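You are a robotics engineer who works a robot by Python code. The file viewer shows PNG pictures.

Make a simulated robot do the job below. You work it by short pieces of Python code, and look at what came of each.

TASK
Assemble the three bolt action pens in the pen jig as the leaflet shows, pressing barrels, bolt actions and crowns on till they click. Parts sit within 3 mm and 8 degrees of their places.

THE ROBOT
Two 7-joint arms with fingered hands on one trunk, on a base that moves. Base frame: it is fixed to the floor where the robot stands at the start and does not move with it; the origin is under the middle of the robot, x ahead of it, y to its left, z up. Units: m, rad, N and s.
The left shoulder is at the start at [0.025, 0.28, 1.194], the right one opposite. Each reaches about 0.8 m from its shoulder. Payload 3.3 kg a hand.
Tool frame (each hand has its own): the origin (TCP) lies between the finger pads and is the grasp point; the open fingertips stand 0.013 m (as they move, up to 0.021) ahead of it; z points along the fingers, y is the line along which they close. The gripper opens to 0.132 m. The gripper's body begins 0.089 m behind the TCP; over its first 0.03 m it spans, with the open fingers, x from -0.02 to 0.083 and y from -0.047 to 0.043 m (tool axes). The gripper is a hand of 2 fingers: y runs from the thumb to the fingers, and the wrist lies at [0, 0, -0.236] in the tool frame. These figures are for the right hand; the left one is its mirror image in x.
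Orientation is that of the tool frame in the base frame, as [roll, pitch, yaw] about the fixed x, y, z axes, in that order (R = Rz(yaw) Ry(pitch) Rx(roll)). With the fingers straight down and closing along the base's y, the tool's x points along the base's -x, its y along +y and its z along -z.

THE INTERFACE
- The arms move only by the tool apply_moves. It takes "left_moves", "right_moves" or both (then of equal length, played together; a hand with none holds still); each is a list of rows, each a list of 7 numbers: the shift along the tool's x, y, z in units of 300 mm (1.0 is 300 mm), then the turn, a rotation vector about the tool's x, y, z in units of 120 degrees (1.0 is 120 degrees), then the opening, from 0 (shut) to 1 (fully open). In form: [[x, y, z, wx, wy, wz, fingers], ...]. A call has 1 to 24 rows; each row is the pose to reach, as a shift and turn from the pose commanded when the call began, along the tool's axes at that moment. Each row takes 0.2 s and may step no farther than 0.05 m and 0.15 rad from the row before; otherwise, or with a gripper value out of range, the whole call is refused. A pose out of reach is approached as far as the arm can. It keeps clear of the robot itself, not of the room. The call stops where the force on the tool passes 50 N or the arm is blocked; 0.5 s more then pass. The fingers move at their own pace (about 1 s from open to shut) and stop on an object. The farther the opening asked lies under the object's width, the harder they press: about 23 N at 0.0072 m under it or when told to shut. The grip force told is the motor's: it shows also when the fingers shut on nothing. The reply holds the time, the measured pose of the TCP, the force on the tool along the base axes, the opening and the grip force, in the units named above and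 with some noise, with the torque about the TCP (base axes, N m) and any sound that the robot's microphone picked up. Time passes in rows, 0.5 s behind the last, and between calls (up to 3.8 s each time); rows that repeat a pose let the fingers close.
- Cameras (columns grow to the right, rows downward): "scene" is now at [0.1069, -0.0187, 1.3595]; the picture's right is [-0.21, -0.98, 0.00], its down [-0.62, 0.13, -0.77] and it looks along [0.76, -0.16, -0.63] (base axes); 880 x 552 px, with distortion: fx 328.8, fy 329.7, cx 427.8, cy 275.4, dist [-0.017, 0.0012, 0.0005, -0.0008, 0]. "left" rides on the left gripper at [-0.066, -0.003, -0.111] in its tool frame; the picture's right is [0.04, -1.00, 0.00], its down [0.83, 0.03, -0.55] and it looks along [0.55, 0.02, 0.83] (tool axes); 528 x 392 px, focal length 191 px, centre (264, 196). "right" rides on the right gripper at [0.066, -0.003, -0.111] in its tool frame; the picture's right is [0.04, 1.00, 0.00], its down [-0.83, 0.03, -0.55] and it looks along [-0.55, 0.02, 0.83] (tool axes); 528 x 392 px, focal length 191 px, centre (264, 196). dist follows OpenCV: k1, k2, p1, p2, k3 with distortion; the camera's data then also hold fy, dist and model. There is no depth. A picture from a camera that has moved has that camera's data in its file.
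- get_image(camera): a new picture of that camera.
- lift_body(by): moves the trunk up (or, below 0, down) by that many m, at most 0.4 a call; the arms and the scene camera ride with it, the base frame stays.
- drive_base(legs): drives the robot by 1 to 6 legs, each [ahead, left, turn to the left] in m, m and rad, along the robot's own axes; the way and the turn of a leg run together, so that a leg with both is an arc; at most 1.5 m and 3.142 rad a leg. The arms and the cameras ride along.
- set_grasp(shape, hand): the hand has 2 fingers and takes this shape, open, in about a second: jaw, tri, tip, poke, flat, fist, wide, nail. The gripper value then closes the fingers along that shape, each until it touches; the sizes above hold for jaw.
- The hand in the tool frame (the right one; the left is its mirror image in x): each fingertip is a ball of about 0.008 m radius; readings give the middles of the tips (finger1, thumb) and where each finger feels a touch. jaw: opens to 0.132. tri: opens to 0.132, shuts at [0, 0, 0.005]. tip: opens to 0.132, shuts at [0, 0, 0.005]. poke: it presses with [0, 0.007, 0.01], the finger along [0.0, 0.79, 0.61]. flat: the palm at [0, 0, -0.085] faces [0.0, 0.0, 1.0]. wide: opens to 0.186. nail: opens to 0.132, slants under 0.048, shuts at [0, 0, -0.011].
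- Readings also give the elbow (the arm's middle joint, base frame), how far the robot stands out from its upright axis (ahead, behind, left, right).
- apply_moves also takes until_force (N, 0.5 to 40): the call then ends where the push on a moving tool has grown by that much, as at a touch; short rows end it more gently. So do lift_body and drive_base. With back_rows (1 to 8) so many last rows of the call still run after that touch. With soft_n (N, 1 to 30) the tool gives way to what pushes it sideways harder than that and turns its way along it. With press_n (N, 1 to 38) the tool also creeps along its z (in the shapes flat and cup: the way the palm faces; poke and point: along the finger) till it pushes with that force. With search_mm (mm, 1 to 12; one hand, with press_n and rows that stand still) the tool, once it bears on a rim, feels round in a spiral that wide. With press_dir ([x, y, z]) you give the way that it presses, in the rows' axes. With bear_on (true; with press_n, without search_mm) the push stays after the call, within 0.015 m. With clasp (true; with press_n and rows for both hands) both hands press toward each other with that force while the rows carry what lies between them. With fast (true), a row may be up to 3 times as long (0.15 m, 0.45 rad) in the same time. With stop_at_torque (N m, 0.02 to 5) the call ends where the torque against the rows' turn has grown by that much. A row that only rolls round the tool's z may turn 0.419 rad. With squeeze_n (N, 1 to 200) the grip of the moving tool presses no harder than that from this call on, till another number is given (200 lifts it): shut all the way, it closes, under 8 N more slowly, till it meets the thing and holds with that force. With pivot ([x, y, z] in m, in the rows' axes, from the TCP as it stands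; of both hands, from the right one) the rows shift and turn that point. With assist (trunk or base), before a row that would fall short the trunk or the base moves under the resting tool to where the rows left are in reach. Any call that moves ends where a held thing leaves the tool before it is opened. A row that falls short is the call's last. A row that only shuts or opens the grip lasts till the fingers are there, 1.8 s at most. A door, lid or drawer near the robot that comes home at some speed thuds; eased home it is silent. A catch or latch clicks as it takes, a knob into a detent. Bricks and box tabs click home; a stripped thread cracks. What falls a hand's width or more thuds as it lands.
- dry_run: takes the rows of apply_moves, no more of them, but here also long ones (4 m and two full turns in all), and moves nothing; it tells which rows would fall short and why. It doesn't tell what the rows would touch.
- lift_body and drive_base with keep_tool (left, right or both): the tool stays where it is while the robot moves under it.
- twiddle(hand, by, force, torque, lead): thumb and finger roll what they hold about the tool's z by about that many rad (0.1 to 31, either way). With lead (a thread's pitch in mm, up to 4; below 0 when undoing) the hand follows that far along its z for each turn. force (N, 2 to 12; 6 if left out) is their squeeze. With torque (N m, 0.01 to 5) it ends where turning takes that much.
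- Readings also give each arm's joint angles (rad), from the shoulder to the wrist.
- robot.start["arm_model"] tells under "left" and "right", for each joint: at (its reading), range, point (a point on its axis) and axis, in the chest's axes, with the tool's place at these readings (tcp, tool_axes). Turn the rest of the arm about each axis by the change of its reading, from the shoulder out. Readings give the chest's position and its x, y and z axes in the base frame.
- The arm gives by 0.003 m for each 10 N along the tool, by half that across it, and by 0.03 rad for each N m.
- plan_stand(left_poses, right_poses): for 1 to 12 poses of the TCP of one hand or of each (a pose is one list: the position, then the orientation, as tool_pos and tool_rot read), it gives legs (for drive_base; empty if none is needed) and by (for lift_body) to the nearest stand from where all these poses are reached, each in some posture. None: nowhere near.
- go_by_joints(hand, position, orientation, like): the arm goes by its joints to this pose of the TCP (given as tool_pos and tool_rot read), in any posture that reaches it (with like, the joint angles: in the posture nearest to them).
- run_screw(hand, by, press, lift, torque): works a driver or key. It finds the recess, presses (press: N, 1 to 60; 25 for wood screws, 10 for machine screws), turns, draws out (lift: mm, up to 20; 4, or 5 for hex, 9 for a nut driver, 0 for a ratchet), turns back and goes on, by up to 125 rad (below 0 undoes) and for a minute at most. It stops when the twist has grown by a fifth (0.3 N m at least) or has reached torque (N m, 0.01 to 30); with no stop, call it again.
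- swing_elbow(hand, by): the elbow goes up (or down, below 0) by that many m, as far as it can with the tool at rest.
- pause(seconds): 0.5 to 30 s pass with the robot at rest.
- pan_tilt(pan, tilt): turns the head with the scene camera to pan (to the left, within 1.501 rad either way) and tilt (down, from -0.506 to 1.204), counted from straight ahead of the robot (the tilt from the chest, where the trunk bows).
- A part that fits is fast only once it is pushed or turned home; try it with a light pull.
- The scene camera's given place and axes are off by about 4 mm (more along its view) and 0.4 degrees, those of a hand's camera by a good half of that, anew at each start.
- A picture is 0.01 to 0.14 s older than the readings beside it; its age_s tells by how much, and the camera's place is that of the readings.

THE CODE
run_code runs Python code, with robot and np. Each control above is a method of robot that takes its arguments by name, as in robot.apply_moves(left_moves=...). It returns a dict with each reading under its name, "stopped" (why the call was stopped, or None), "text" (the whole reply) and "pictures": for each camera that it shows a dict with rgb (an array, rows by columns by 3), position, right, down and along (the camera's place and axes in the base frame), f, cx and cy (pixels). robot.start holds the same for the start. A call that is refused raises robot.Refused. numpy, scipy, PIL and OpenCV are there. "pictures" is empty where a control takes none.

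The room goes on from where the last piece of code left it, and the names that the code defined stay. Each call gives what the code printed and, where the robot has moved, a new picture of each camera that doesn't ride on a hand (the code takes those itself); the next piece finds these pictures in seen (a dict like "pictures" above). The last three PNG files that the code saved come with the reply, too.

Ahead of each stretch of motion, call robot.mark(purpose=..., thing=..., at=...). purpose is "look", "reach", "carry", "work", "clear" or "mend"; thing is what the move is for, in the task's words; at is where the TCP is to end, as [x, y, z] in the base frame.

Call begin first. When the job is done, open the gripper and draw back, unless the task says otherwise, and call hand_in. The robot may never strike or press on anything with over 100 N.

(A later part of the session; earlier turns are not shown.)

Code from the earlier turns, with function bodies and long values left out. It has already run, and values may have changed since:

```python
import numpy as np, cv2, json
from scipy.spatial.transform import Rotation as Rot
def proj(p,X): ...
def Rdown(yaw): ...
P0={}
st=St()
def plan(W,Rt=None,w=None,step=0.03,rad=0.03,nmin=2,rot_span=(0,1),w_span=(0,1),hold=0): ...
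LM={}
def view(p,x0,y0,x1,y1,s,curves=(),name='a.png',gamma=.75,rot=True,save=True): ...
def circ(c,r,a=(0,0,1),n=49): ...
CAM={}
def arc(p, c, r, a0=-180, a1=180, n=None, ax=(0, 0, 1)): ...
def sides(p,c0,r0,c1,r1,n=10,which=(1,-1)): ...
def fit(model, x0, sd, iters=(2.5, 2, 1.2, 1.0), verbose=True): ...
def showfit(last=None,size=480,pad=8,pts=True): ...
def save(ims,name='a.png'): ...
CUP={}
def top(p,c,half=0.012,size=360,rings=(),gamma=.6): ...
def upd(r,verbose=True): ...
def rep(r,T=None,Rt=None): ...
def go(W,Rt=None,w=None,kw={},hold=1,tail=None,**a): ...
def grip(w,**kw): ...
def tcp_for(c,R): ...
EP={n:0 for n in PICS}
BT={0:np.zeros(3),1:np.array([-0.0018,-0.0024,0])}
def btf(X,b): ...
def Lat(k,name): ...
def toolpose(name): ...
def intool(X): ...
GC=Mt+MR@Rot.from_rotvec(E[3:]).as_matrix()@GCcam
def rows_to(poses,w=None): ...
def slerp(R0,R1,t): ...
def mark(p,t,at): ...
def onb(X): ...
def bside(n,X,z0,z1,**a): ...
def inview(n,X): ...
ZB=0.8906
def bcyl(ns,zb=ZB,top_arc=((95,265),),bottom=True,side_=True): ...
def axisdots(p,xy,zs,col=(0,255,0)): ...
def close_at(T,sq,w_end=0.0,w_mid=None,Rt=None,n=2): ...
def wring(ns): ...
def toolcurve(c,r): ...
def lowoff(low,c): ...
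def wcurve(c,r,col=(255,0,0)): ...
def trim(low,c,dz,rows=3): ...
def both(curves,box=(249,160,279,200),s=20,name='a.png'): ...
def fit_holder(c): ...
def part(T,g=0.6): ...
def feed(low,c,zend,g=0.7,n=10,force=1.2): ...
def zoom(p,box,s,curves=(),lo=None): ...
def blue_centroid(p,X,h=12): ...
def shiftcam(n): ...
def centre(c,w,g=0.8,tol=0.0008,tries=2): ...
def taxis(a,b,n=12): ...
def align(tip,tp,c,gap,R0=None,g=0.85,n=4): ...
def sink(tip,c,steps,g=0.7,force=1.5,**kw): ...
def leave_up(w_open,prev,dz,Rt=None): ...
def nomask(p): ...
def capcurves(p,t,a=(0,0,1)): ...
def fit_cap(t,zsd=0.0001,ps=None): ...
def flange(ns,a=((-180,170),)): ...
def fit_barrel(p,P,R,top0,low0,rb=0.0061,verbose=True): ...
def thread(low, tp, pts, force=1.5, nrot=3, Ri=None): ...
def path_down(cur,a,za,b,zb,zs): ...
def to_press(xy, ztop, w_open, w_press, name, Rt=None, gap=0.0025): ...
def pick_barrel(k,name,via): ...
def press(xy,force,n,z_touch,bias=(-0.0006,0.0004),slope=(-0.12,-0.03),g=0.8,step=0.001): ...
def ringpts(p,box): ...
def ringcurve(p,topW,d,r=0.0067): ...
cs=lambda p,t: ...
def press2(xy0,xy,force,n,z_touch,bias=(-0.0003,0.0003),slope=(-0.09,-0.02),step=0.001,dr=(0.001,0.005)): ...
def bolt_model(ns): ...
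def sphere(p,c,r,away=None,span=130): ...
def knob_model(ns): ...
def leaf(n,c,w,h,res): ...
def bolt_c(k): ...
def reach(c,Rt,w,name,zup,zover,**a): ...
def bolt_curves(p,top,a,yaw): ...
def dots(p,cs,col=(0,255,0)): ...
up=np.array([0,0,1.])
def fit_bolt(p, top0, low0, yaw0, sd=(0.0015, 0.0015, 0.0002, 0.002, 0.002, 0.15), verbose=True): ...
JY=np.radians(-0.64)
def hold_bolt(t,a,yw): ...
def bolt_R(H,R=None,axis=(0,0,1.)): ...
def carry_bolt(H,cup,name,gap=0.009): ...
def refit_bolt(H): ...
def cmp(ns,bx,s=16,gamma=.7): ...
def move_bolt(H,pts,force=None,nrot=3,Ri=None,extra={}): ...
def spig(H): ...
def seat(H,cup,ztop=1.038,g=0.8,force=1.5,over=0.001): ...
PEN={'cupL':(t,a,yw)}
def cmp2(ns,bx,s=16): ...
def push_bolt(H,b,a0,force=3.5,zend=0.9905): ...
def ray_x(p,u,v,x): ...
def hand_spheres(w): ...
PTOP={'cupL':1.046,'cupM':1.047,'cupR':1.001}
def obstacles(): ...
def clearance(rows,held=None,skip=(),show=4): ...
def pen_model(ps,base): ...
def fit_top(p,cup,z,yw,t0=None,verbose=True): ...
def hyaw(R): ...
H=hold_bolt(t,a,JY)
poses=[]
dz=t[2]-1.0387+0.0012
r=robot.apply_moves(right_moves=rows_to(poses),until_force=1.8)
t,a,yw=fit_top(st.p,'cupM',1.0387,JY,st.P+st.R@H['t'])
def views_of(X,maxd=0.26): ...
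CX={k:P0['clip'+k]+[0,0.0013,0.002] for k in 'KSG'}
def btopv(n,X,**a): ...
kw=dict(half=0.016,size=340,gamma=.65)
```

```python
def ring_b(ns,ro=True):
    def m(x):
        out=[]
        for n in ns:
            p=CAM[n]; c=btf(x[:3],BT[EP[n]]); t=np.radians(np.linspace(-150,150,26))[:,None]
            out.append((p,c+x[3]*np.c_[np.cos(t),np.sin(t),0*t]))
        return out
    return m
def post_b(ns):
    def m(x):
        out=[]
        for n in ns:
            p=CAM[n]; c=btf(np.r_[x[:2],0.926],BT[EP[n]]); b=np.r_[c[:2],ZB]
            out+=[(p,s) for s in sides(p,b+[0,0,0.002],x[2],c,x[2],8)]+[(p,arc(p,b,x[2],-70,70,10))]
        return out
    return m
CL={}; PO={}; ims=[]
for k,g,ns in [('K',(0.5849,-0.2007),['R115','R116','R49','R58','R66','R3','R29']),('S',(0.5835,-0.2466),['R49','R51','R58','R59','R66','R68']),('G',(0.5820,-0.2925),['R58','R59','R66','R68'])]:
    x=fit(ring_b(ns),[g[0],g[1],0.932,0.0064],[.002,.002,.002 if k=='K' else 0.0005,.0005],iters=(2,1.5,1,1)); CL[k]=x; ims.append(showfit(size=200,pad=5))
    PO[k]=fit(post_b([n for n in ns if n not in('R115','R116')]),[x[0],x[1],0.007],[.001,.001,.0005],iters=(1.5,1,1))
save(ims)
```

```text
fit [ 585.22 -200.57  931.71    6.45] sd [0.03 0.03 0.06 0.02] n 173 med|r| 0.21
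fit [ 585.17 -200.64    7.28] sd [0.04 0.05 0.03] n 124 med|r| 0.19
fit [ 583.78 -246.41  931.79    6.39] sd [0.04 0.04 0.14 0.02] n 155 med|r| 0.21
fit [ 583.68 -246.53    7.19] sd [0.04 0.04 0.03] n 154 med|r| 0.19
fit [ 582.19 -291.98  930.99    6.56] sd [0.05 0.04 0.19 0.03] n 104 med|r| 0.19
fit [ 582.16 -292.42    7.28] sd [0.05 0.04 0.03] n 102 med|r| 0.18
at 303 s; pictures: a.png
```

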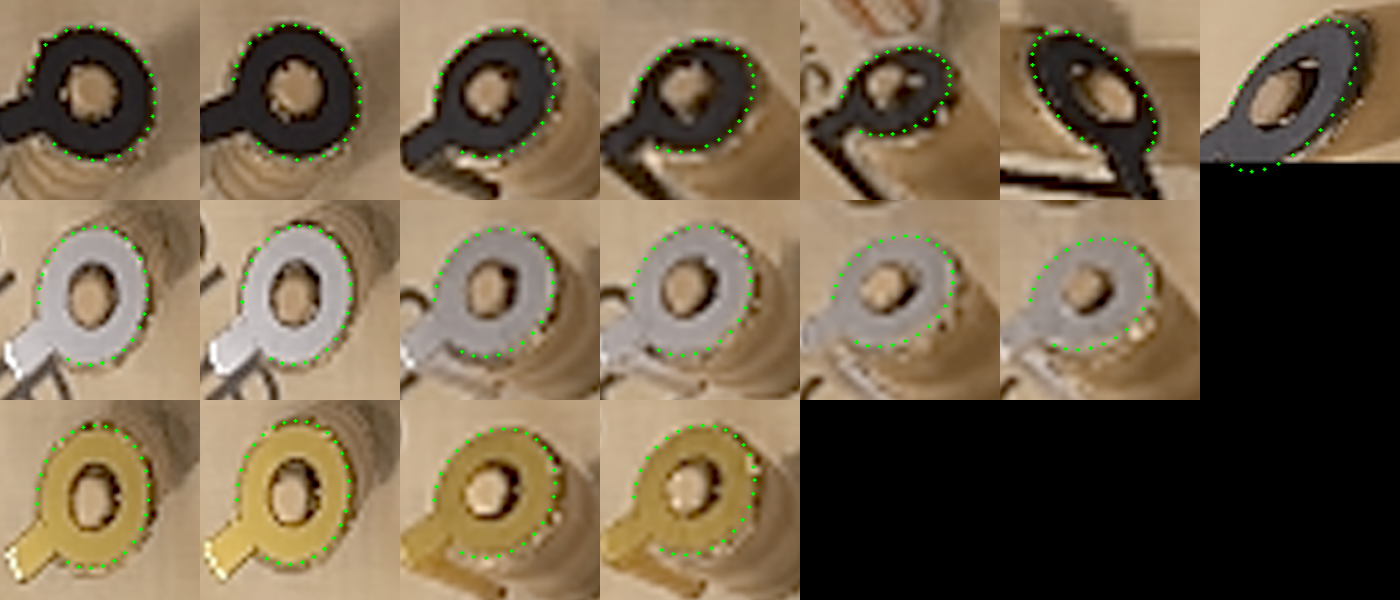

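```python
XK_=np.r_[CL['K'][:2],0.9318]
kw=dict(half=0.010,res=0.00005)
ims=[bside(n,XK_,0.915,0.943,gamma=.5,**kw) for n in ['R29','R27','R72']]
ims2=[bside(n,np.r_[CL['S'][:2],0.9318],0.912,0.948,gamma=.7,**kw) for n in ['R66','R68','R126']]
save([np.hstack(ims),np.hstack(ims2)])
for n in ['R29','R27','R72']:
    p=CAM[n]; c=btf(XK_,BT[EP[n]]); d=p['position']-c; D=np.hypot(d[0],d[1])
    f=lambda r,z: p['position'][2]+(z-p['position'][2])*D/(D-r)
    print(n,'apparent z of near edge: top',f(0.0064,0.9318),'per mm',D/(D-0.0064),'post r7 extra',f(0.007,0.9318)-f(0.0064,0.9318))
def ball_b(ns):
    def m(x): return [(CAM[n],sphere(CAM[n],btf(x[:3],BT[EP[n]]),x[3],[0,0,-1],110)) for n in ns]
    return m
xb=fit(ball_b(['R3','R58','R66','R68','R49','R115','R122']),[CL['K'][0]-0.010,CL['K'][1]+0.0003,0.8995,0.0016],[.001,.001,.002,.0004],iters=(2,1.5,1,1)); print((xb[:3]-XK_)*1000); save(showfit(size=190),'b.png')
```

```text
R29 apparent z of near edge: top 0.9249094708015144 per mm 1.048615753840451 post r7 extra -0.0006804937675615186
R27 apparent z of near edge: top 0.9235852880505411 per mm 1.0487806826176385 post r7 extra -0.000811407394918584
R72 apparent z of near edge: top 0.9240735035773192 per mm 1.0473099179274634 post r7 extra -0.0007620081447273774
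fit [ 575.02 -200.42  899.43    2.08] sd [0.04 0.04 0.16 0.03] n 86 med|r| 0.15
[-10.2049   0.1468 -32.3747]
at 303 s; pictures: a.png, b.png
```

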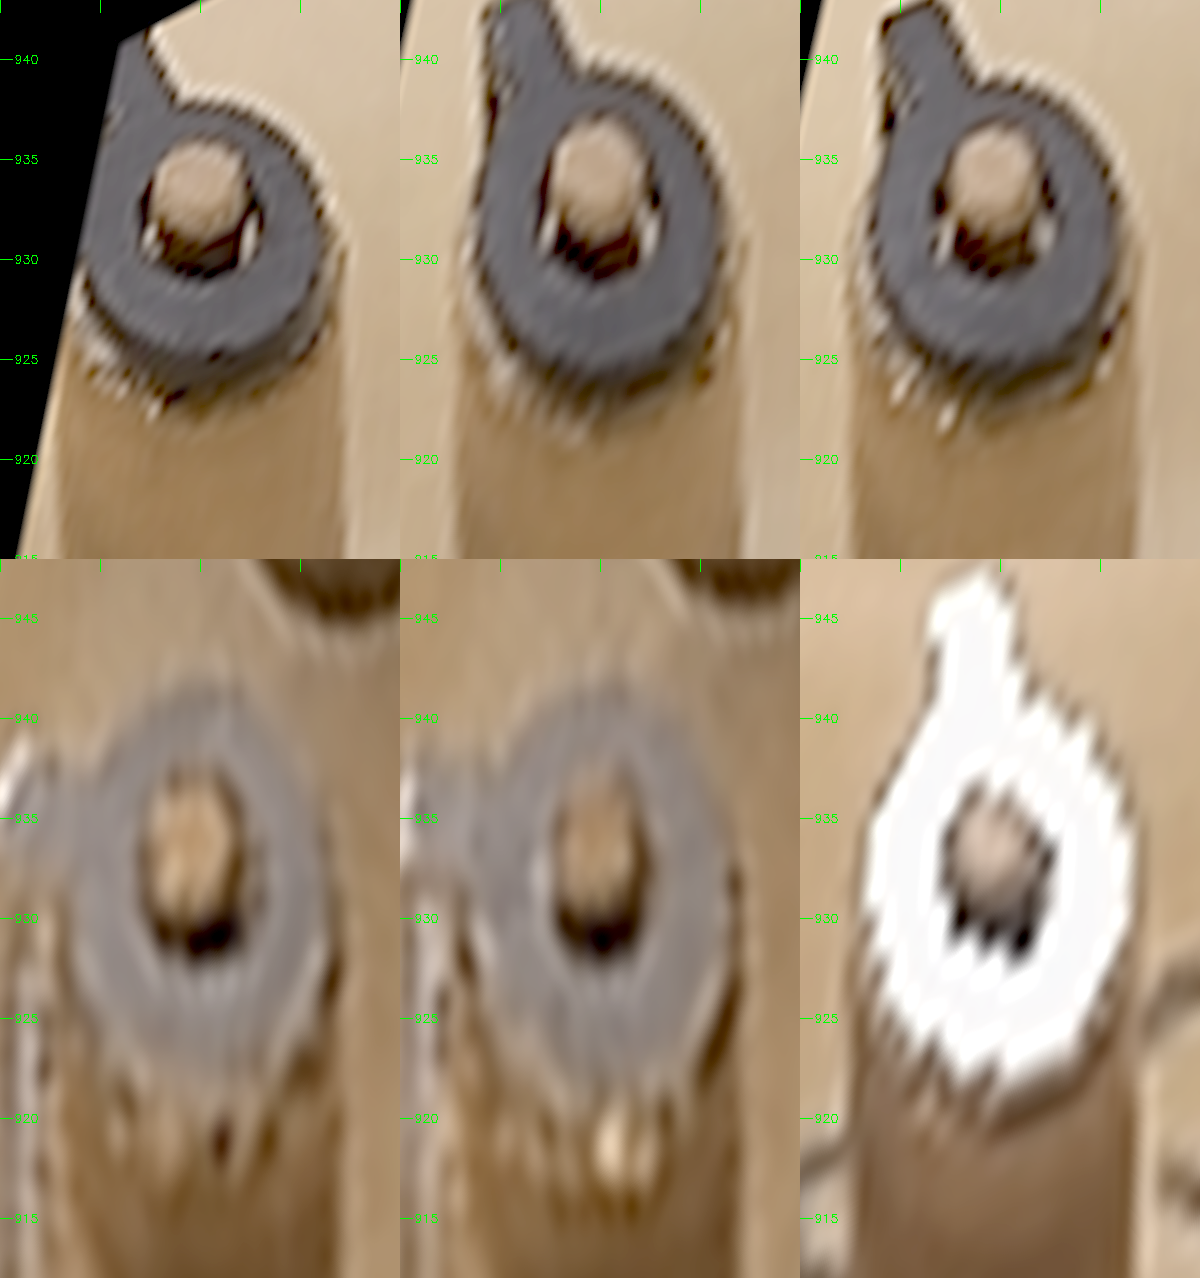

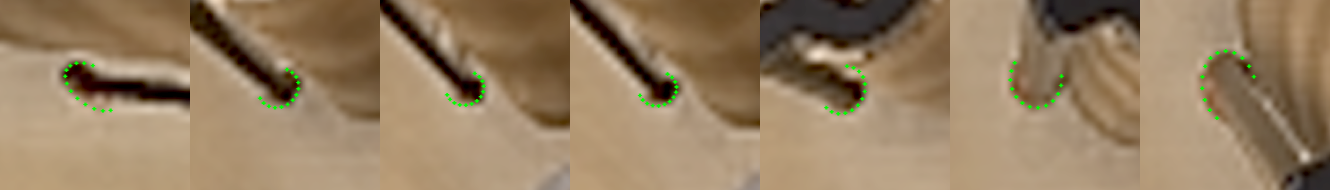

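```python
print({k:(L['X']*1000).round().astype(int).tolist() for k,L in LM.items() if L['pl']!=1})
RC=Rdown(np.radians(35)); HT=0.0018
def clip_c(k): return onb(np.r_[PO[k][:2]*0.5+CL[k][:2]*0.5,0.9318+HT])
for k in 'KSG':
    T=tcp_for(clip_c(k),RC); q=dict(st.p); Rc=RC@st.R.T
    q['position']=T+Rc@(st.p['position']-st.P)
    for a_ in ('right','down','along'): q[a_]=Rc@st.p[a_]
    vis=[]
    for n in LM:
        X=Lat(n,st.name)['X']; uv=proj(q,X)[0]
        if (X-q['position'])@q['along']>0 and 8<uv[0]<520 and 8<uv[1]<335: vis.append((n,uv.round().astype(int).tolist()))
    print(k,vis)
```

```text
{'NOSE': [634, 29, 891], 'CONES': [633, -13, 891], 'BARR': [575, 40, 891], 'BOLT': [570, -76, 891], 'ACTI': [570, -113, 891], 'IONS': [569, -143, 891], 'REFI': [626, -224, 891], 'ILLS': [625, -253, 891], 'CLIPS': [566, -246, 891], 'SPRI': [515, 22, 891], 'INGS': [514, -5, 891], 'CROWNS': [507, -221, 891], 'END': [575, 248, 891], 'BUSH': [574, 214, 891], 'HINGS': [573, 181, 891], 'NUTS': [519, 253, 890], 'PE': [812, -102, 962], 'EN': [812, -118, 962], 'JI': [811, -154, 962], 'IG': [811, -173, 962], 'scr2': [773, -94, 900], 'scr3': [772, -174, 900], 'scr4': [771, -242, 900], 'scr1': [775, -26, 900]}
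K [('NOSE', [372, 278]), ('CONES', [354, 266]), ('BARR', [417, 260]), ('BOLT', [364, 215]), ('ACTI', [342, 197]), ('IONS', [321, 181]), ('REFI', [217, 178]), ('ILLS', [189, 159]), ('CLIPS', [231, 106]), ('SPRI', [460, 225]), ('INGS', [449, 213]), ('CROWNS', [310, 54]), ('END', [482, 310]), ('BUSH', [474, 303]), ('HINGS', [465, 296]), ('jGa', [298, 297]), ('jGb', [282, 290]), ('jSa', [253, 277]), ('jSb', [230, 269]), ('jKa', [195, 253]), ('jKb', [169, 242]), ('scr2', [244, 300]), ('scr3', [195, 280]), ('scr4', [143, 260]), ('scr1', [279, 314])]
S [('NOSE', [390, 290]), ('CONES', [373, 279]), ('BARR', [433, 273]), ('BOLT', [387, 234]), ('ACTI', [368, 219]), ('IONS', [351, 206]), ('REFI', [255, 203]), ('ILLS', [232, 187]), ('CLIPS', [276, 144]), ('SPRI', [476, 243]), ('INGS', [467, 233]), ('CROWNS', [352, 102]), ('END', [492, 318]), ('BUSH', [484, 312]), ('HINGS', [477, 306]), ('jGa', [319, 308]), ('jGb', [305, 301]), ('jSa', [279, 290]), ('jSb', [259, 282]), ('jKa', [228, 269]), ('jKb', [206, 259]), ('scr2', [267, 310]), ('scr3', [224, 292]), ('scr4', [179, 274]), ('scr1', [299, 322])]
G [('NOSE', [406, 300]), ('CONES', [391, 291]), ('BARR', [448, 285]), ('BOLT', [407, 251]), ('ACTI', [391, 238]), ('IONS', [376, 226]), ('REFI', [288, 224]), ('ILLS', [268, 211]), ('CLIPS', [313, 175]), ('SPRI', [489, 259]), ('INGS', [481, 250]), ('CROWNS', [385, 140]), ('END', [500, 326]), ('BUSH', [494, 320]), ('HINGS', [487, 314]), ('jGa', [338, 317]), ('jGb', [325, 311]), ('jSa', [302, 301]), ('jSb', [284, 294]), ('jKa', [256, 282]), ('jKb', [237, 274]), ('scr2', [289, 319]), ('scr3', [250, 303]), ('scr4', [210, 287]), ('scr1', [317, 330])]
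at 303 s; pictures: none, as the robot has not moved
```

```python
PTOP['cupM']=1.046
r=leave_up(0.026,'silver bolt action',0.027); aS=st.name
t,a,yw=fit_top(st.p,'cupM',1.0387,JY,t); im1=showfit(pad=10); PEN['cupM']=(t,a,yw)
def from_jig(c,Rt,w,name,zup,zover,run=0.05,minc=0.003,skip=(),**a):
    T=tcp_for(c,Rt); d=T[:2]-st.P[:2]; d/=np.linalg.norm(d)
    W=[np.r_[st.P[:2]+d*0.006,zup],np.r_[st.P[:2]+d*run,zup],np.r_[T[:2],zover],T]
    a=dict(dict(hold=2,rad=0.02,step=0.026,rot_span=(0.05,0.8)),**a)
    rows,_=plan(W,Rt,w,**a); print(len(rows),'rows')
    assert clearance(rows,skip=skip)>minc
    mark('reach',name,T); return go(W,Rt,w,**a)
c=clip_c('K')
r=from_jig(c,RC,0.025,'black clip',1.069,0.985,skip=('clipK',))
print('offset',((intool(c)-GC)*1000).round(2))
def clip_curves(p,c,a,yaw):
    # c: centre of the ring's top face, a: its axis, yaw: 0 = tab toward -x
    u=np.array([-np.cos(yaw),-np.sin(yaw),0]); u-=a*(u@a); u/=np.linalg.norm(u); v=np.cross(a,u)
    t=np.radians(np.linspace(32,328,24))[:,None]; ring=c+0.0064*(np.cos(t)*u+np.sin(t)*v)
    t=np.radians(np.linspace(0,345,16))[:,None]; hole=c+0.0030*(np.cos(t)*u+np.sin(t)*v)
    s=np.linspace(0.0072,0.0102,4)[:,None]; tab=[c+s*u+0.0018*v,c+s*u-0.0018*v]
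    ball=sphere(p,c+0.0102*u-0.0324*a,0.002,-a,110)
    s=np.linspace(0.004,0.028,7)[:,None]; bl=[c+0.0108*u-s*a+0.0018*v,c+0.0108*u-s*a-0.0018*v]
    return dict(ring=ring,hole=hole,tab=tab,ball=ball,blade=bl)
def clip_dots(p,c,a,yaw):
    d=clip_curves(p,c,a,yaw); return dots(p,[d['ring'],d['hole'],d['ball']]+d['tab']+d['blade'])
cK=c-[0,0,HT]
both(clip_dots(st.p,cK,up,np.radians(-1.8)),box=(242,145,286,205),s=14); save(im1,'b.png')
```

```text
R136 t=305.3 lm=17 P=[ 747.26 -134.06 1063.24] err=[ 0.16  0.21 -0.59]
   read-vis=[ 0.6 -1.  -1.6] F=[0.7, -0.2, -0.7] w=0.0256 g=0.0 tips=[[0.0, 0.0218, 0.0051], [0.0001, -0.0228, 0.0051]]
cupM top [ 746.61 -133.33 1038.7 ] off [-0.05  0.08] r 6.53 yaw -1.9
15 rows
clearance mm [('cupM', np.float64(13.5), 1), ('cupMtop', np.float64(14.2), 1), ('clipS', np.float64(18.0), 12), ('cupMhandle', np.float64(20.5), 2)]
R137 t=308.5 lm=14 P=[ 581.26 -202.25  939.39] err=[-2.    0.44  0.78] rerr=[-2.5 -0.8 -0.5]
   read-vis=[ 0.  -1.5 -1.6] F=[0.0, 0.5, 0.5] w=0.0243 g=0.1 tips=[[-0.0006, 0.0212, 0.0047], [-0.0001, -0.0216, 0.0055]]
   right_mean force [0.08, -0.18, 0.22]
offset [-1.39 -1.49  0.79]
at 308 s; pictures: scene, a.png, b.png
```

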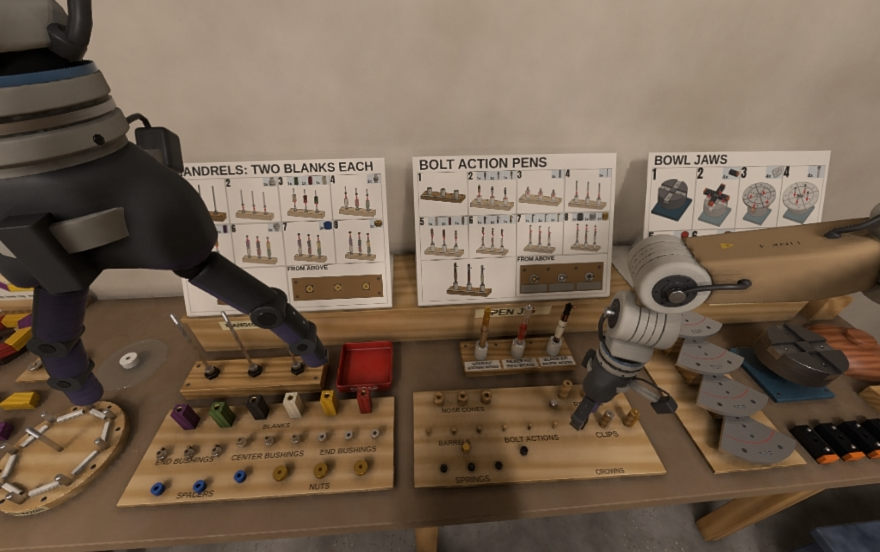

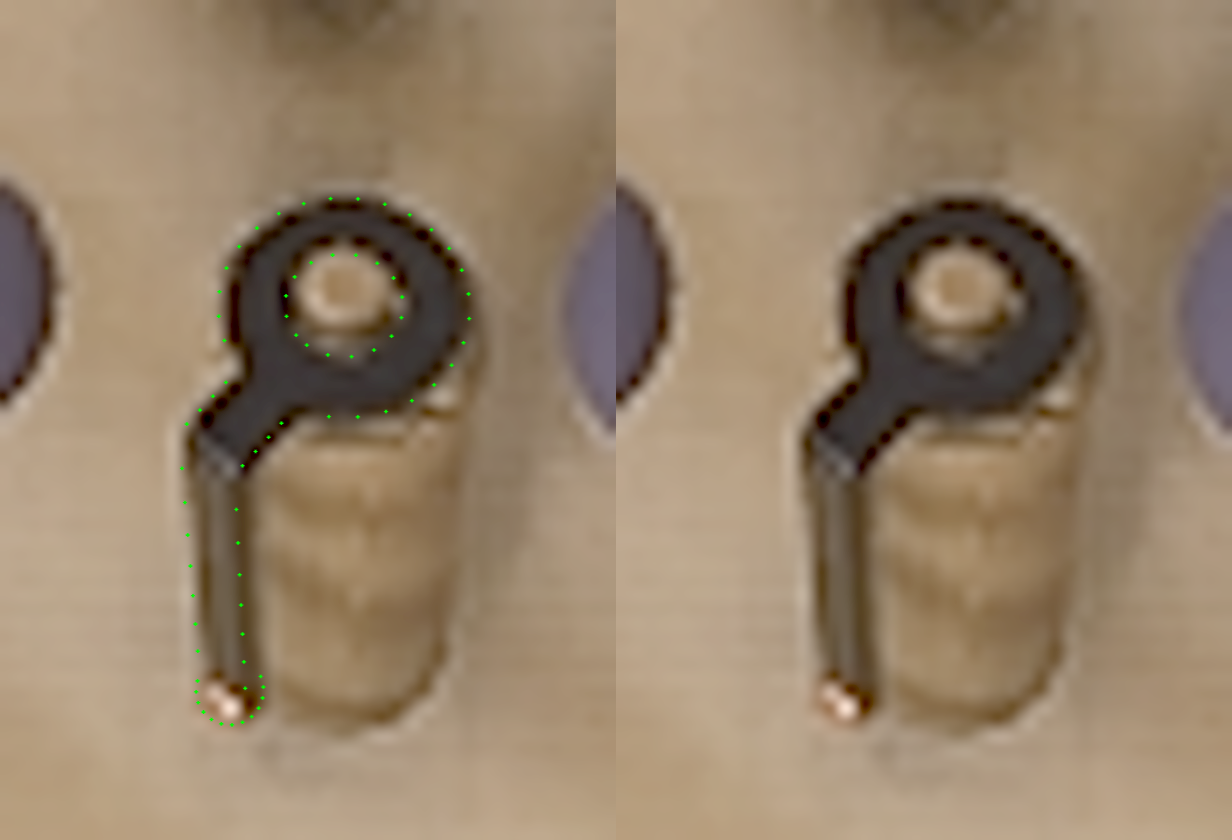

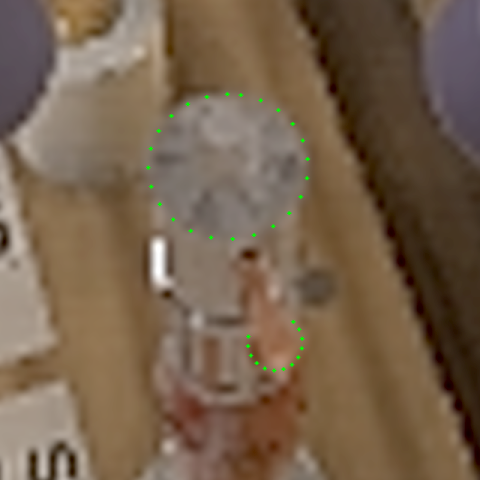

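```python
def fit_clip(p,c0,a0,yaw0,zsd=0.0001,tilt=0.08,verbose=True):
    def un(x):
        a=np.array([x[3],x[4],1.]); return x[:3],a/np.linalg.norm(a),x[5]
    def m(x):
        d=clip_curves(p,*un(x)); return [(p,d['ring']),(p,d['ball']),(p,d['tab'][0]),(p,d['tab'][1])]
    x=fit(m,list(c0)+[a0[0]/a0[2],a0[1]/a0[2],yaw0],[.0015,.0015,zsd,tilt,tilt,.1],iters=(2,1.5,1,1),verbose=False)
    c_,a,yw=un(x)
    if verbose: print('clip',(c_*1000).round(2),'lean deg',np.degrees(a[:2]).round(1),'yaw',np.degrees(yw).round(1),'in tool',(intool(c_)*1000).round(2))
    return c_,a,yw
c_,a,yw=fit_clip(st.p,cK,up,np.radians(-1.8)); print(cK*1000)
centre(c,0.022,g=0.85,tol=0.0006,tries=1)
c_,a,yw=fit_clip(st.p,cK,up,np.radians(-1.8)); save(showfit(pad=14))
```

```text
clip [ 583.48 -203.18  931.8 ] lean deg [-1.  -0.9] yaw -0.7 in tool [-1.29 -2.01  7.59]
[ 583.4055 -203.0472  931.8   ]
R138 t=309.2 lm=14 P=[ 583.3  -203.21  938.37] err=[ 0.34 -0.59 -0.23]
   read-vis=[-0.8 -2.  -1.1] F=[0.7, 0.2, 0.7] w=0.0219 g=0.2 tips=[[-0.0006, 0.0188, 0.0056], [0.0001, -0.0199, 0.0055]]
offset (tool) [-0.27  0.45 -0.23]
clip [ 583.5  -203.22  931.8 ] lean deg [ 0.4 -0.7] yaw 0.1 in tool [-0.17 -0.11  6.57]
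at 309 s; pictures: scene, a.png
```

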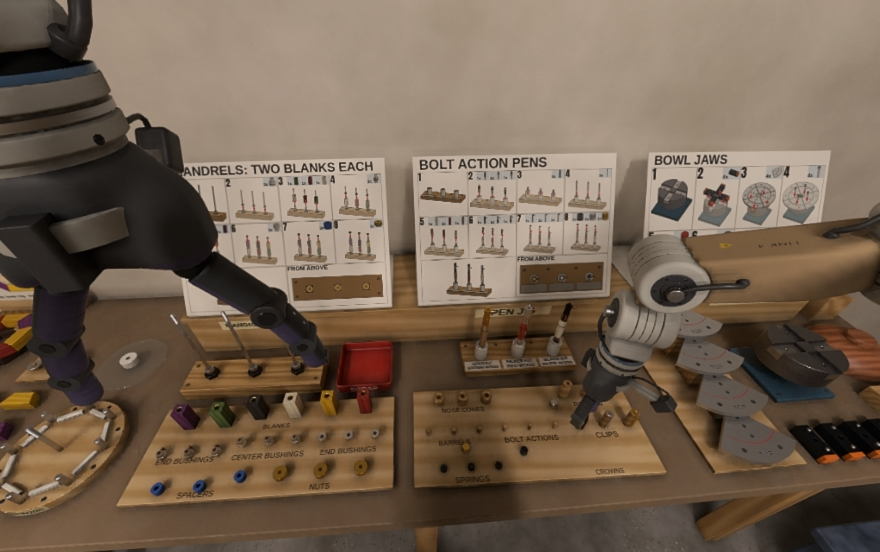

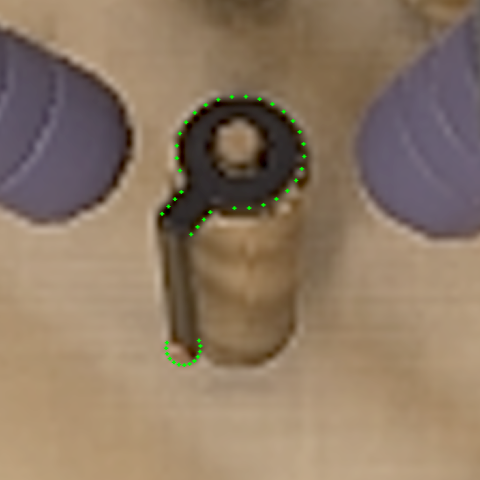

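```python
r=grip(0.0,squeeze_n=2.5)
c_,a,yw=fit_clip(st.p,c_,up,np.radians(-1.8)); save(showfit(pad=14))
```

```text
R139 t=310.9 lm=14 P=[ 584.11 -203.11  938.29]
   read-vis=[-0.4 -2.2 -0.1] F=[-1.2, 0.4, 1.0] w=0.0123 g=2.7 tips=[[0.0003, 0.0138, 0.0048], [-0.0001, -0.0136, 0.0039]]
   right_mean force [-0.27, 0.08, 0.6]
   right_touch [[0.0006, 0.0078, 0.0072], [0.0008, -0.0072, 0.0072]]
clip [ 583.91 -202.84  931.81] lean deg [-1.8 -1.6] yaw 5.0 in tool [-0.    0.35  6.47]
at 311 s; pictures: scene, a.png
```

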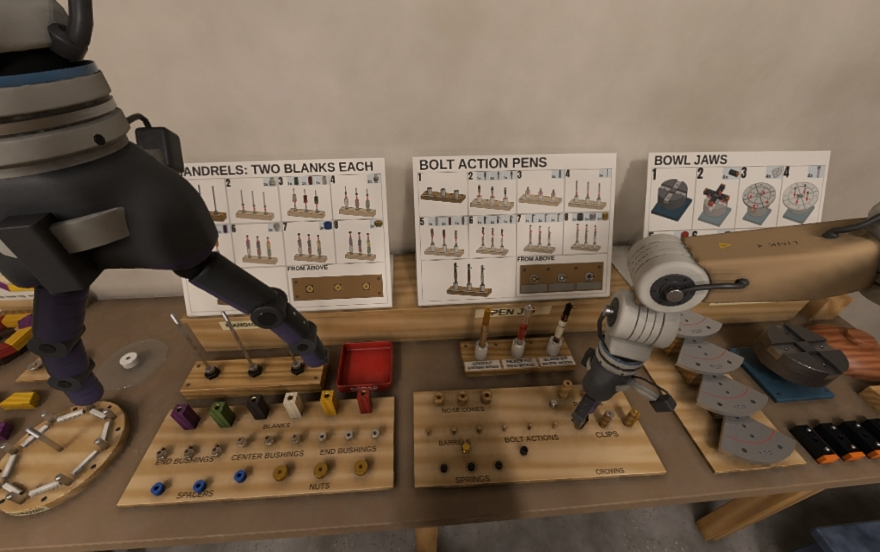

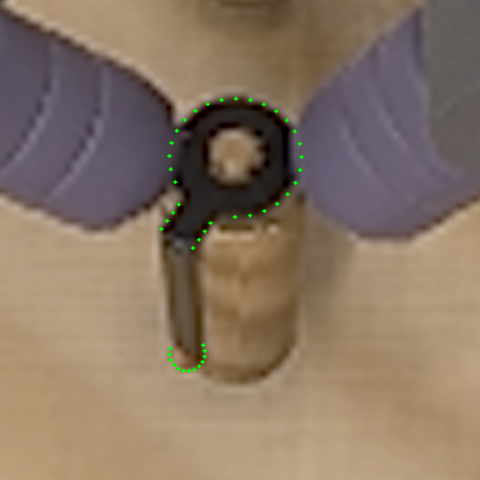

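```python
def hold_clip(c_,a,yw):
    u=np.array([-np.cos(yw),-np.sin(yw),0]); return dict(t=intool(c_),a=st.R.T@a,u=st.R.T@u)
def refit_clip(H,**k):
    u=st.R@H['u']; c_,a,yw=fit_clip(st.p,st.P+st.R@H['t'],st.R@H['a'],np.arctan2(-u[1],-u[0]),**k); H2=hold_clip(c_,a,yw); print('   axis in tool',H2['a'].round(3)); return H2
H=hold_clip(c_,a,yw)
mark('carry','black clip',[CUP['cupR'][0],CUP['cupR'][1],1.047])
P_=st.P.copy()
r=robot.apply_moves(right_moves=rows_to([(P_+[0,0,z],st.R) for z in (0.001,0.0022,0.0034)])); upd(r); rep(r)
H1=refit_clip(H)
save(np.hstack([view(CAM[n],242,145,286,205,10,save=False,gamma=.6) for n in ['R138','R139',st.name]]))
```

```text
R140 t=311.6 lm=16 P=[ 585.01 -202.59  941.35]
   read-vis=[-0.8 -1.1 -0.4] F=[-0.9, 0.5, 0.5] w=0.0111 g=2.7 tips=[[-0.0005, 0.012, 0.004], [-0.0002, -0.0121, 0.0051]]
   right_touch [[0.0009, 0.0063, 0.0083], [-0.0003, -0.0059, 0.0078]]
clip [ 582.2  -200.78  934.88] lean deg [-4.8  0.1] yaw 5.4 in tool [1.26 3.11 6.47]
   axis in tool [ 0.069  0.047 -0.997]
at 312 s; pictures: scene, a.png
```

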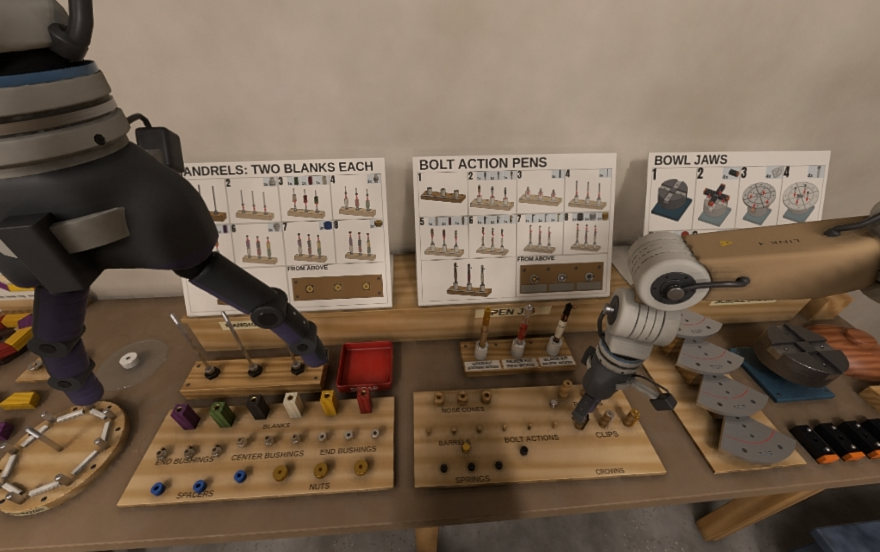

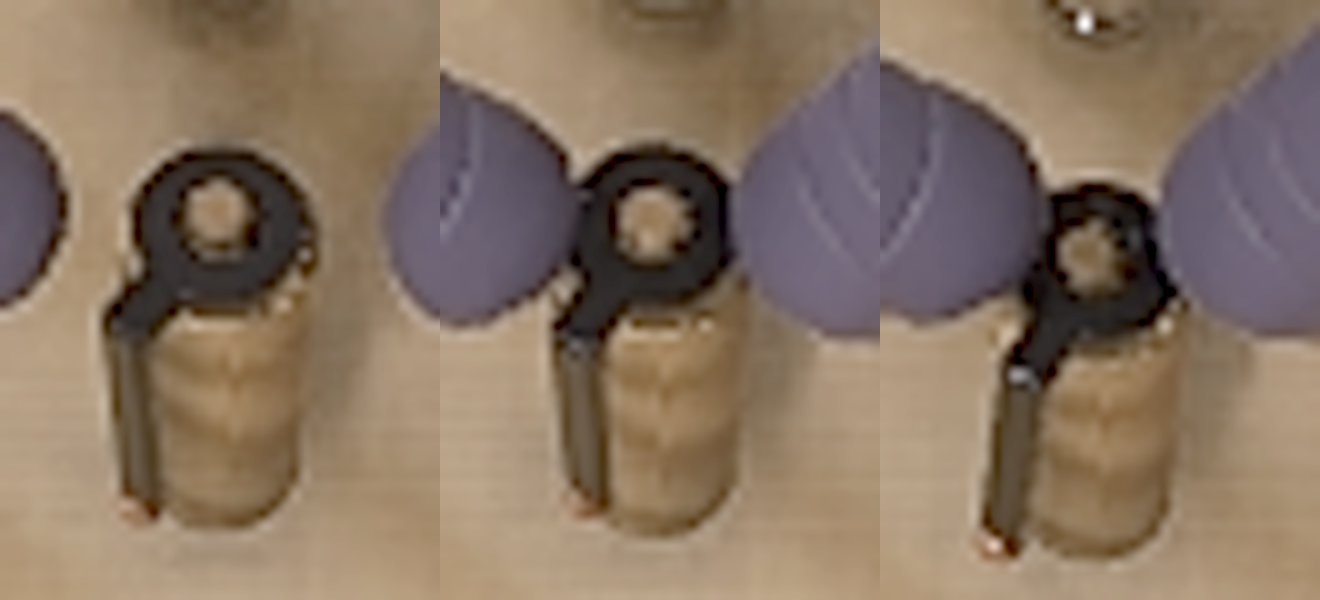

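```python
p=nomask(st.p)
def cm(p,z):
    def m(x):
        a=np.array([x[2],x[3],1.]); a/=np.linalg.norm(a); c=np.r_[x[:2],z]; d=clip_curves(p,c,a,x[4])
        return [(p,arc(p,c,0.0064,140,220,8,ax=a)),(p,arc(p,c,0.0064,5,45,5,ax=a)),(p,d['ball']),(p,d['tab'][0]),(p,d['tab'][1]),(p,d['blade'][0])]
    return m
ims=[]
for z in (0.9318,0.9335):
    x=fit(cm(p,z),[0.5836,-0.203,0,-0.05,0.05],[.001,.001,.1,.1,.1],iters=(2.5,1.5,1,1))
    a=np.array([x[2],x[3],1.]); a/=np.linalg.norm(a)
    ims.append(view(st.p,248,150,282,200,14,clip_dots(st.p,np.r_[x[:2],z],a,x[4])+dots(st.p,[circ(np.r_[cK[:2],0.9338],0.0022,n=13),circ(np.r_[cK[:2],0.9303],0.007,n=37)],(255,0,0)),save=False,gamma=.45))
ims.append(view(st.p,248,150,282,200,14,save=False,gamma=.45))
save(np.hstack(ims))
```

```text
fit [ 583.96 -202.98   43.61  -79.45  185.39] sd [ 0.14  0.15  8.63  4.72 19.98] n 39 med|r| 0.18
fit [ 582.89 -203.17  -19.24 -118.61  229.51] sd [ 0.12  0.16  4.97  4.52 19.55] n 39 med|r| 0.11
at 312 s; pictures: a.png
```

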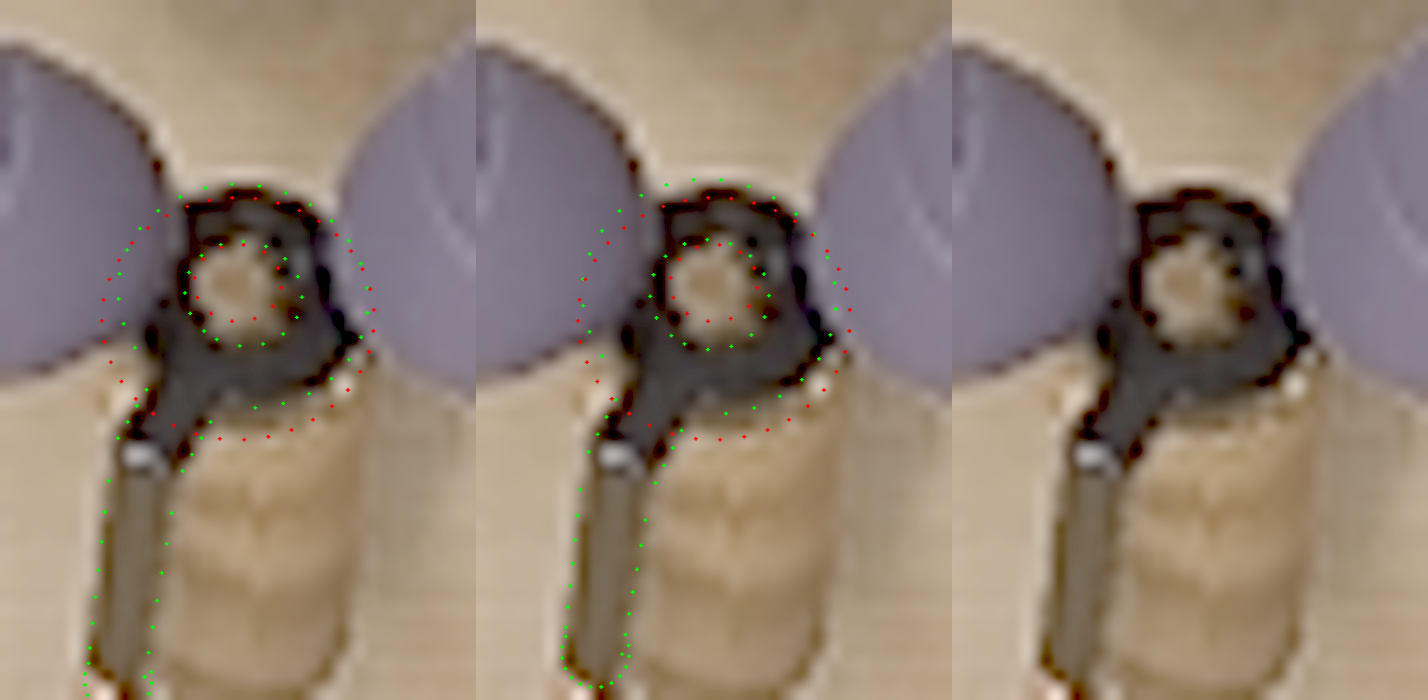

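```python
def clip_grasp(c_,yw,h=0.0,ext=0.0021):
    u=np.array([-np.cos(yw),-np.sin(yw),0]); return np.r_[c_[:2]+u[:2]*ext,c_[2]+h],Rdown(np.pi/2+yw)
g,Rt=clip_grasp(cK,np.radians(8),h=0.002)
T=tcp_for(g,Rt); mark('mend','black clip',T)
poses=[(st.P-[0,0,0.0008],st.R)]
rows=rows_to(poses,0.030)+rows_to([(st.P+(T-st.P)*u,slerp(st.R,Rt,u)) for u in np.linspace(0,1,9)[1:]]+[(T,Rt)],0.030)
clearance(rows,skip=('clipK',))
r=robot.apply_moves(right_moves=rows); st.w=0.030; upd(r); rep(r,T,Rt)
c_,a,yw=fit_clip(st.p,cK,up,np.radians(10),tilt=0.02); 
both(clip_dots(st.p,c_,a,yw),box=(240,145,290,205),s=14)
```

```text
clearance mm [('ref1', np.float64(18.2), 8), ('clipS', np.float64(18.6), 0), ('ref2', np.float64(25.9), 3), ('ref3', np.float64(53.7), 0)]
R141 landmarks 16 rms px 0.251 d [-1.61  0.68 -0.41  0.91 -0.11  0.24]
R141 t=314.5 lm=16 P=[ 580.37 -203.57  939.12] err=[-0.58 -0.26  0.32] rerr=[0.3 1.8 3.9]
   read-vis=[-0.2 -0.9 -0.8] F=[-0.9, -1.1, 1.0] w=0.0287 g=0.0 tips=[[0.0002, 0.0229, 0.0051], [0.0002, -0.0228, 0.0045]]
clip [ 583.75 -203.08  931.79] lean deg [-0.   0.3] yaw 9.4 in tool [ 0.01 -3.43  7.33]
at 315 s; pictures: scene, a.png
```

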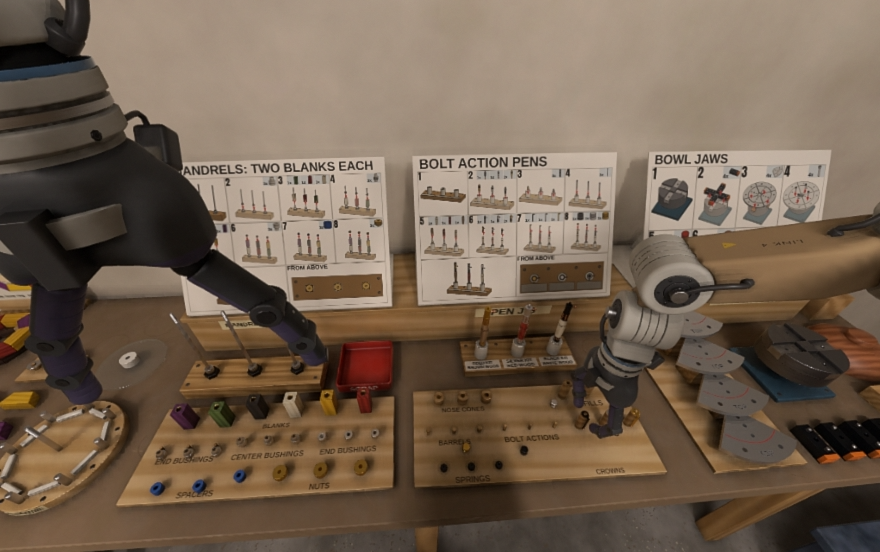

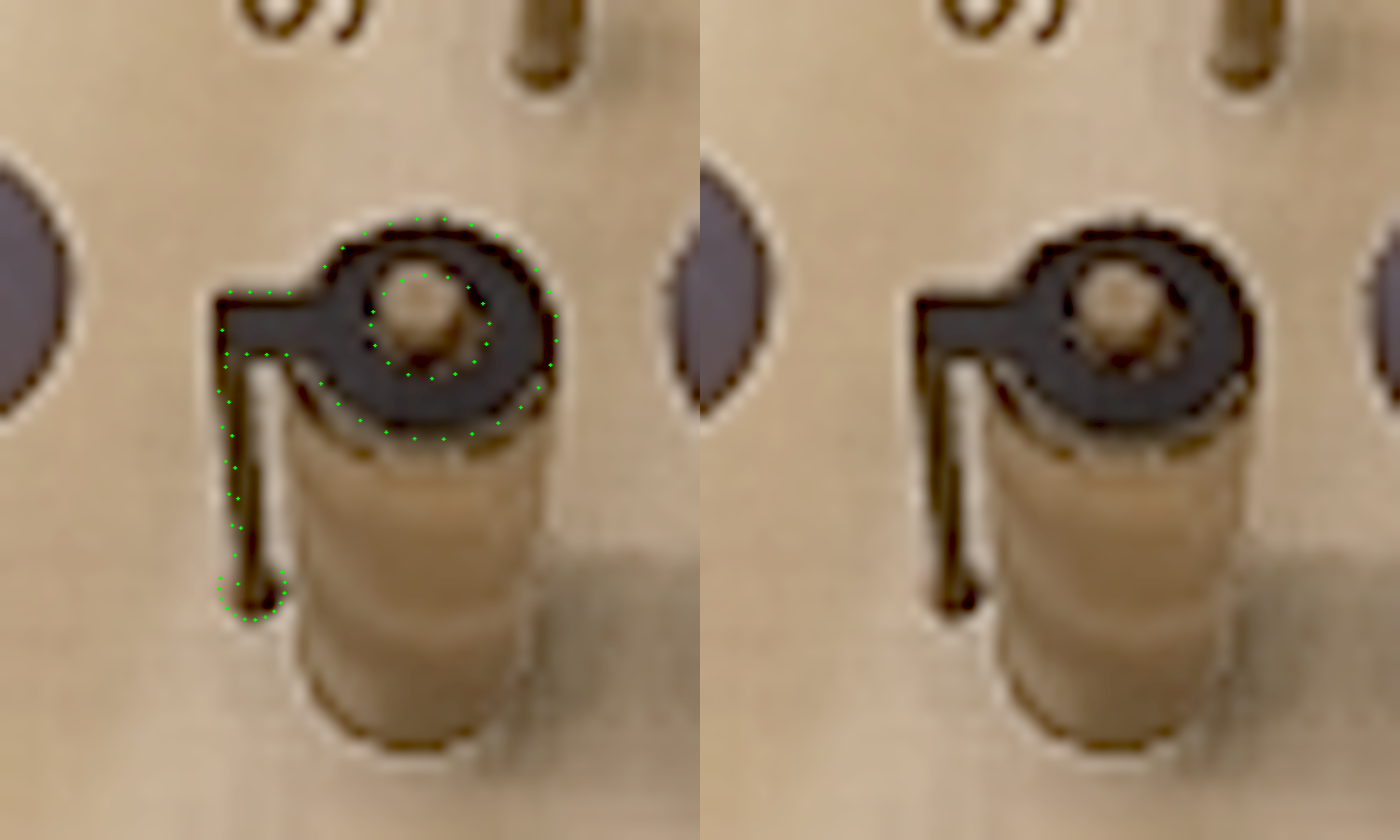

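```python
def clip_target(c_,yw,post,h=-0.0004):
    u=np.array([-np.cos(yw),-np.sin(yw),0]); v=np.array([-u[1],u[0],0]); post=np.r_[post[:2],c_[2]]
    return post+v*((c_-post)@v)+u*0.0015+[0,0,h],Rdown(np.pi/2+yw)
g,Rt=clip_target(c_,yw,cK); T=tcp_for(g,Rt); T=part(T,0.85)
r=robot.apply_moves(right_moves=rows_to([((st.P+T)/2,slerp(st.R,Rt,0.5)),(T,Rt),(T,Rt)],0.026)); st.w=0.026; upd(r); rep(r,T,Rt)
c_,a,yw=fit_clip(st.p,c_,up,yw,tilt=0.02); g,Rt=clip_target(c_,yw,cK); print('offset',((intool(g)-GC)*1000).round(2),'hand yaw',hyaw(st.R)); save(showfit(pad=14))
```

```text
R142 landmarks 17 rms px 0.255 d [-1.82  0.73 -0.24  0.58  2.    1.41]
R142 t=315.4 lm=17 P=[ 581.69 -203.79  936.15] err=[ 0.31 -0.4  -0.24] rerr=[ 3.6  4.2 -7.5]
   read-vis=[-0.4 -0.3 -0.8] F=[0.7, 0.1, 0.3] w=0.0251 g=0.1 tips=[[-0.0001, 0.021, 0.0053], [0.0002, -0.0211, 0.0048]]
clip [ 583.54 -203.08  931.8 ] lean deg [-0.5  0.5] yaw 8.5 in tool [-0.4  -1.95  4.35]
offset [-0.5   0.05 -0.25] hand yaw 99.0026897064618
at 315 s; pictures: scene, a.png
```

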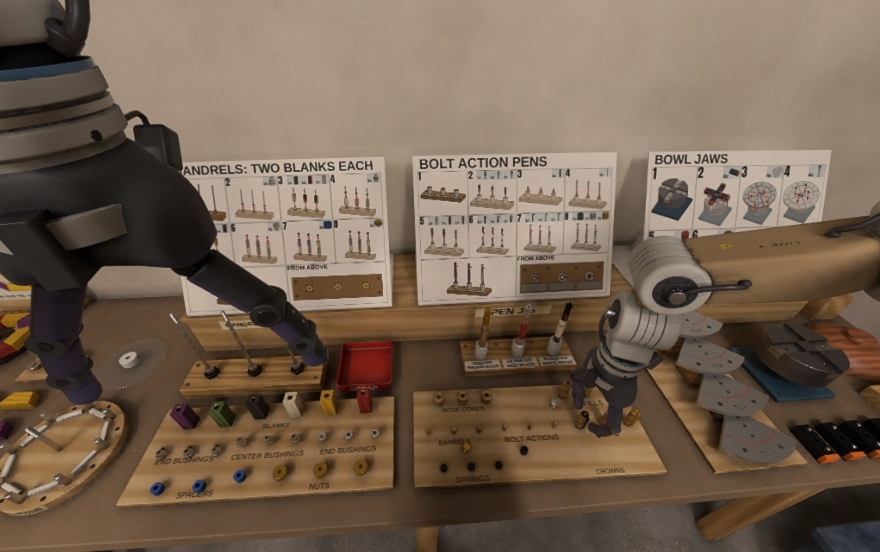

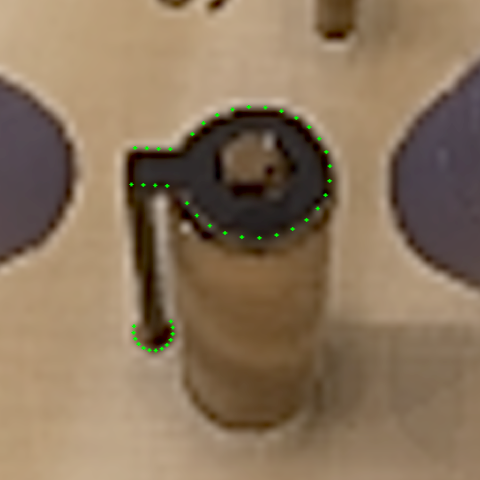

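```python
r=grip(0.0,squeeze_n=3)
c_,a,yw=fit_clip(st.p,c_,up,yw); H=hold_clip(c_,a,yw)
save(np.hstack([view(CAM[n],240,145,290,205,12,save=False,gamma=.55) for n in ['R142',st.name]]))
```

```text
R143 landmarks 17 rms px 0.235 d [-1.62  0.66 -0.18  0.69  1.37  0.79]
R143 t=316.4 lm=17 P=[ 581.48 -203.97  935.75]
   read-vis=[-0.3 -0.2 -0.7] F=[0.2, -0.1, 0.0] w=0.0140 g=2.9 tips=[[0.0, 0.0147, 0.0046], [0.0001, -0.0161, 0.0049]]
   right_mean force [0.13, 0.02, 0.39]
   right_touch [[0.0001, 0.0088, 0.0047], [-0.0011, -0.0086, 0.005]]
clip [ 583.46 -203.16  931.84] lean deg [-0.4 -0. ] yaw 7.3 in tool [-0.47 -2.09  3.91]
at 316 s; pictures: scene, a.png
```

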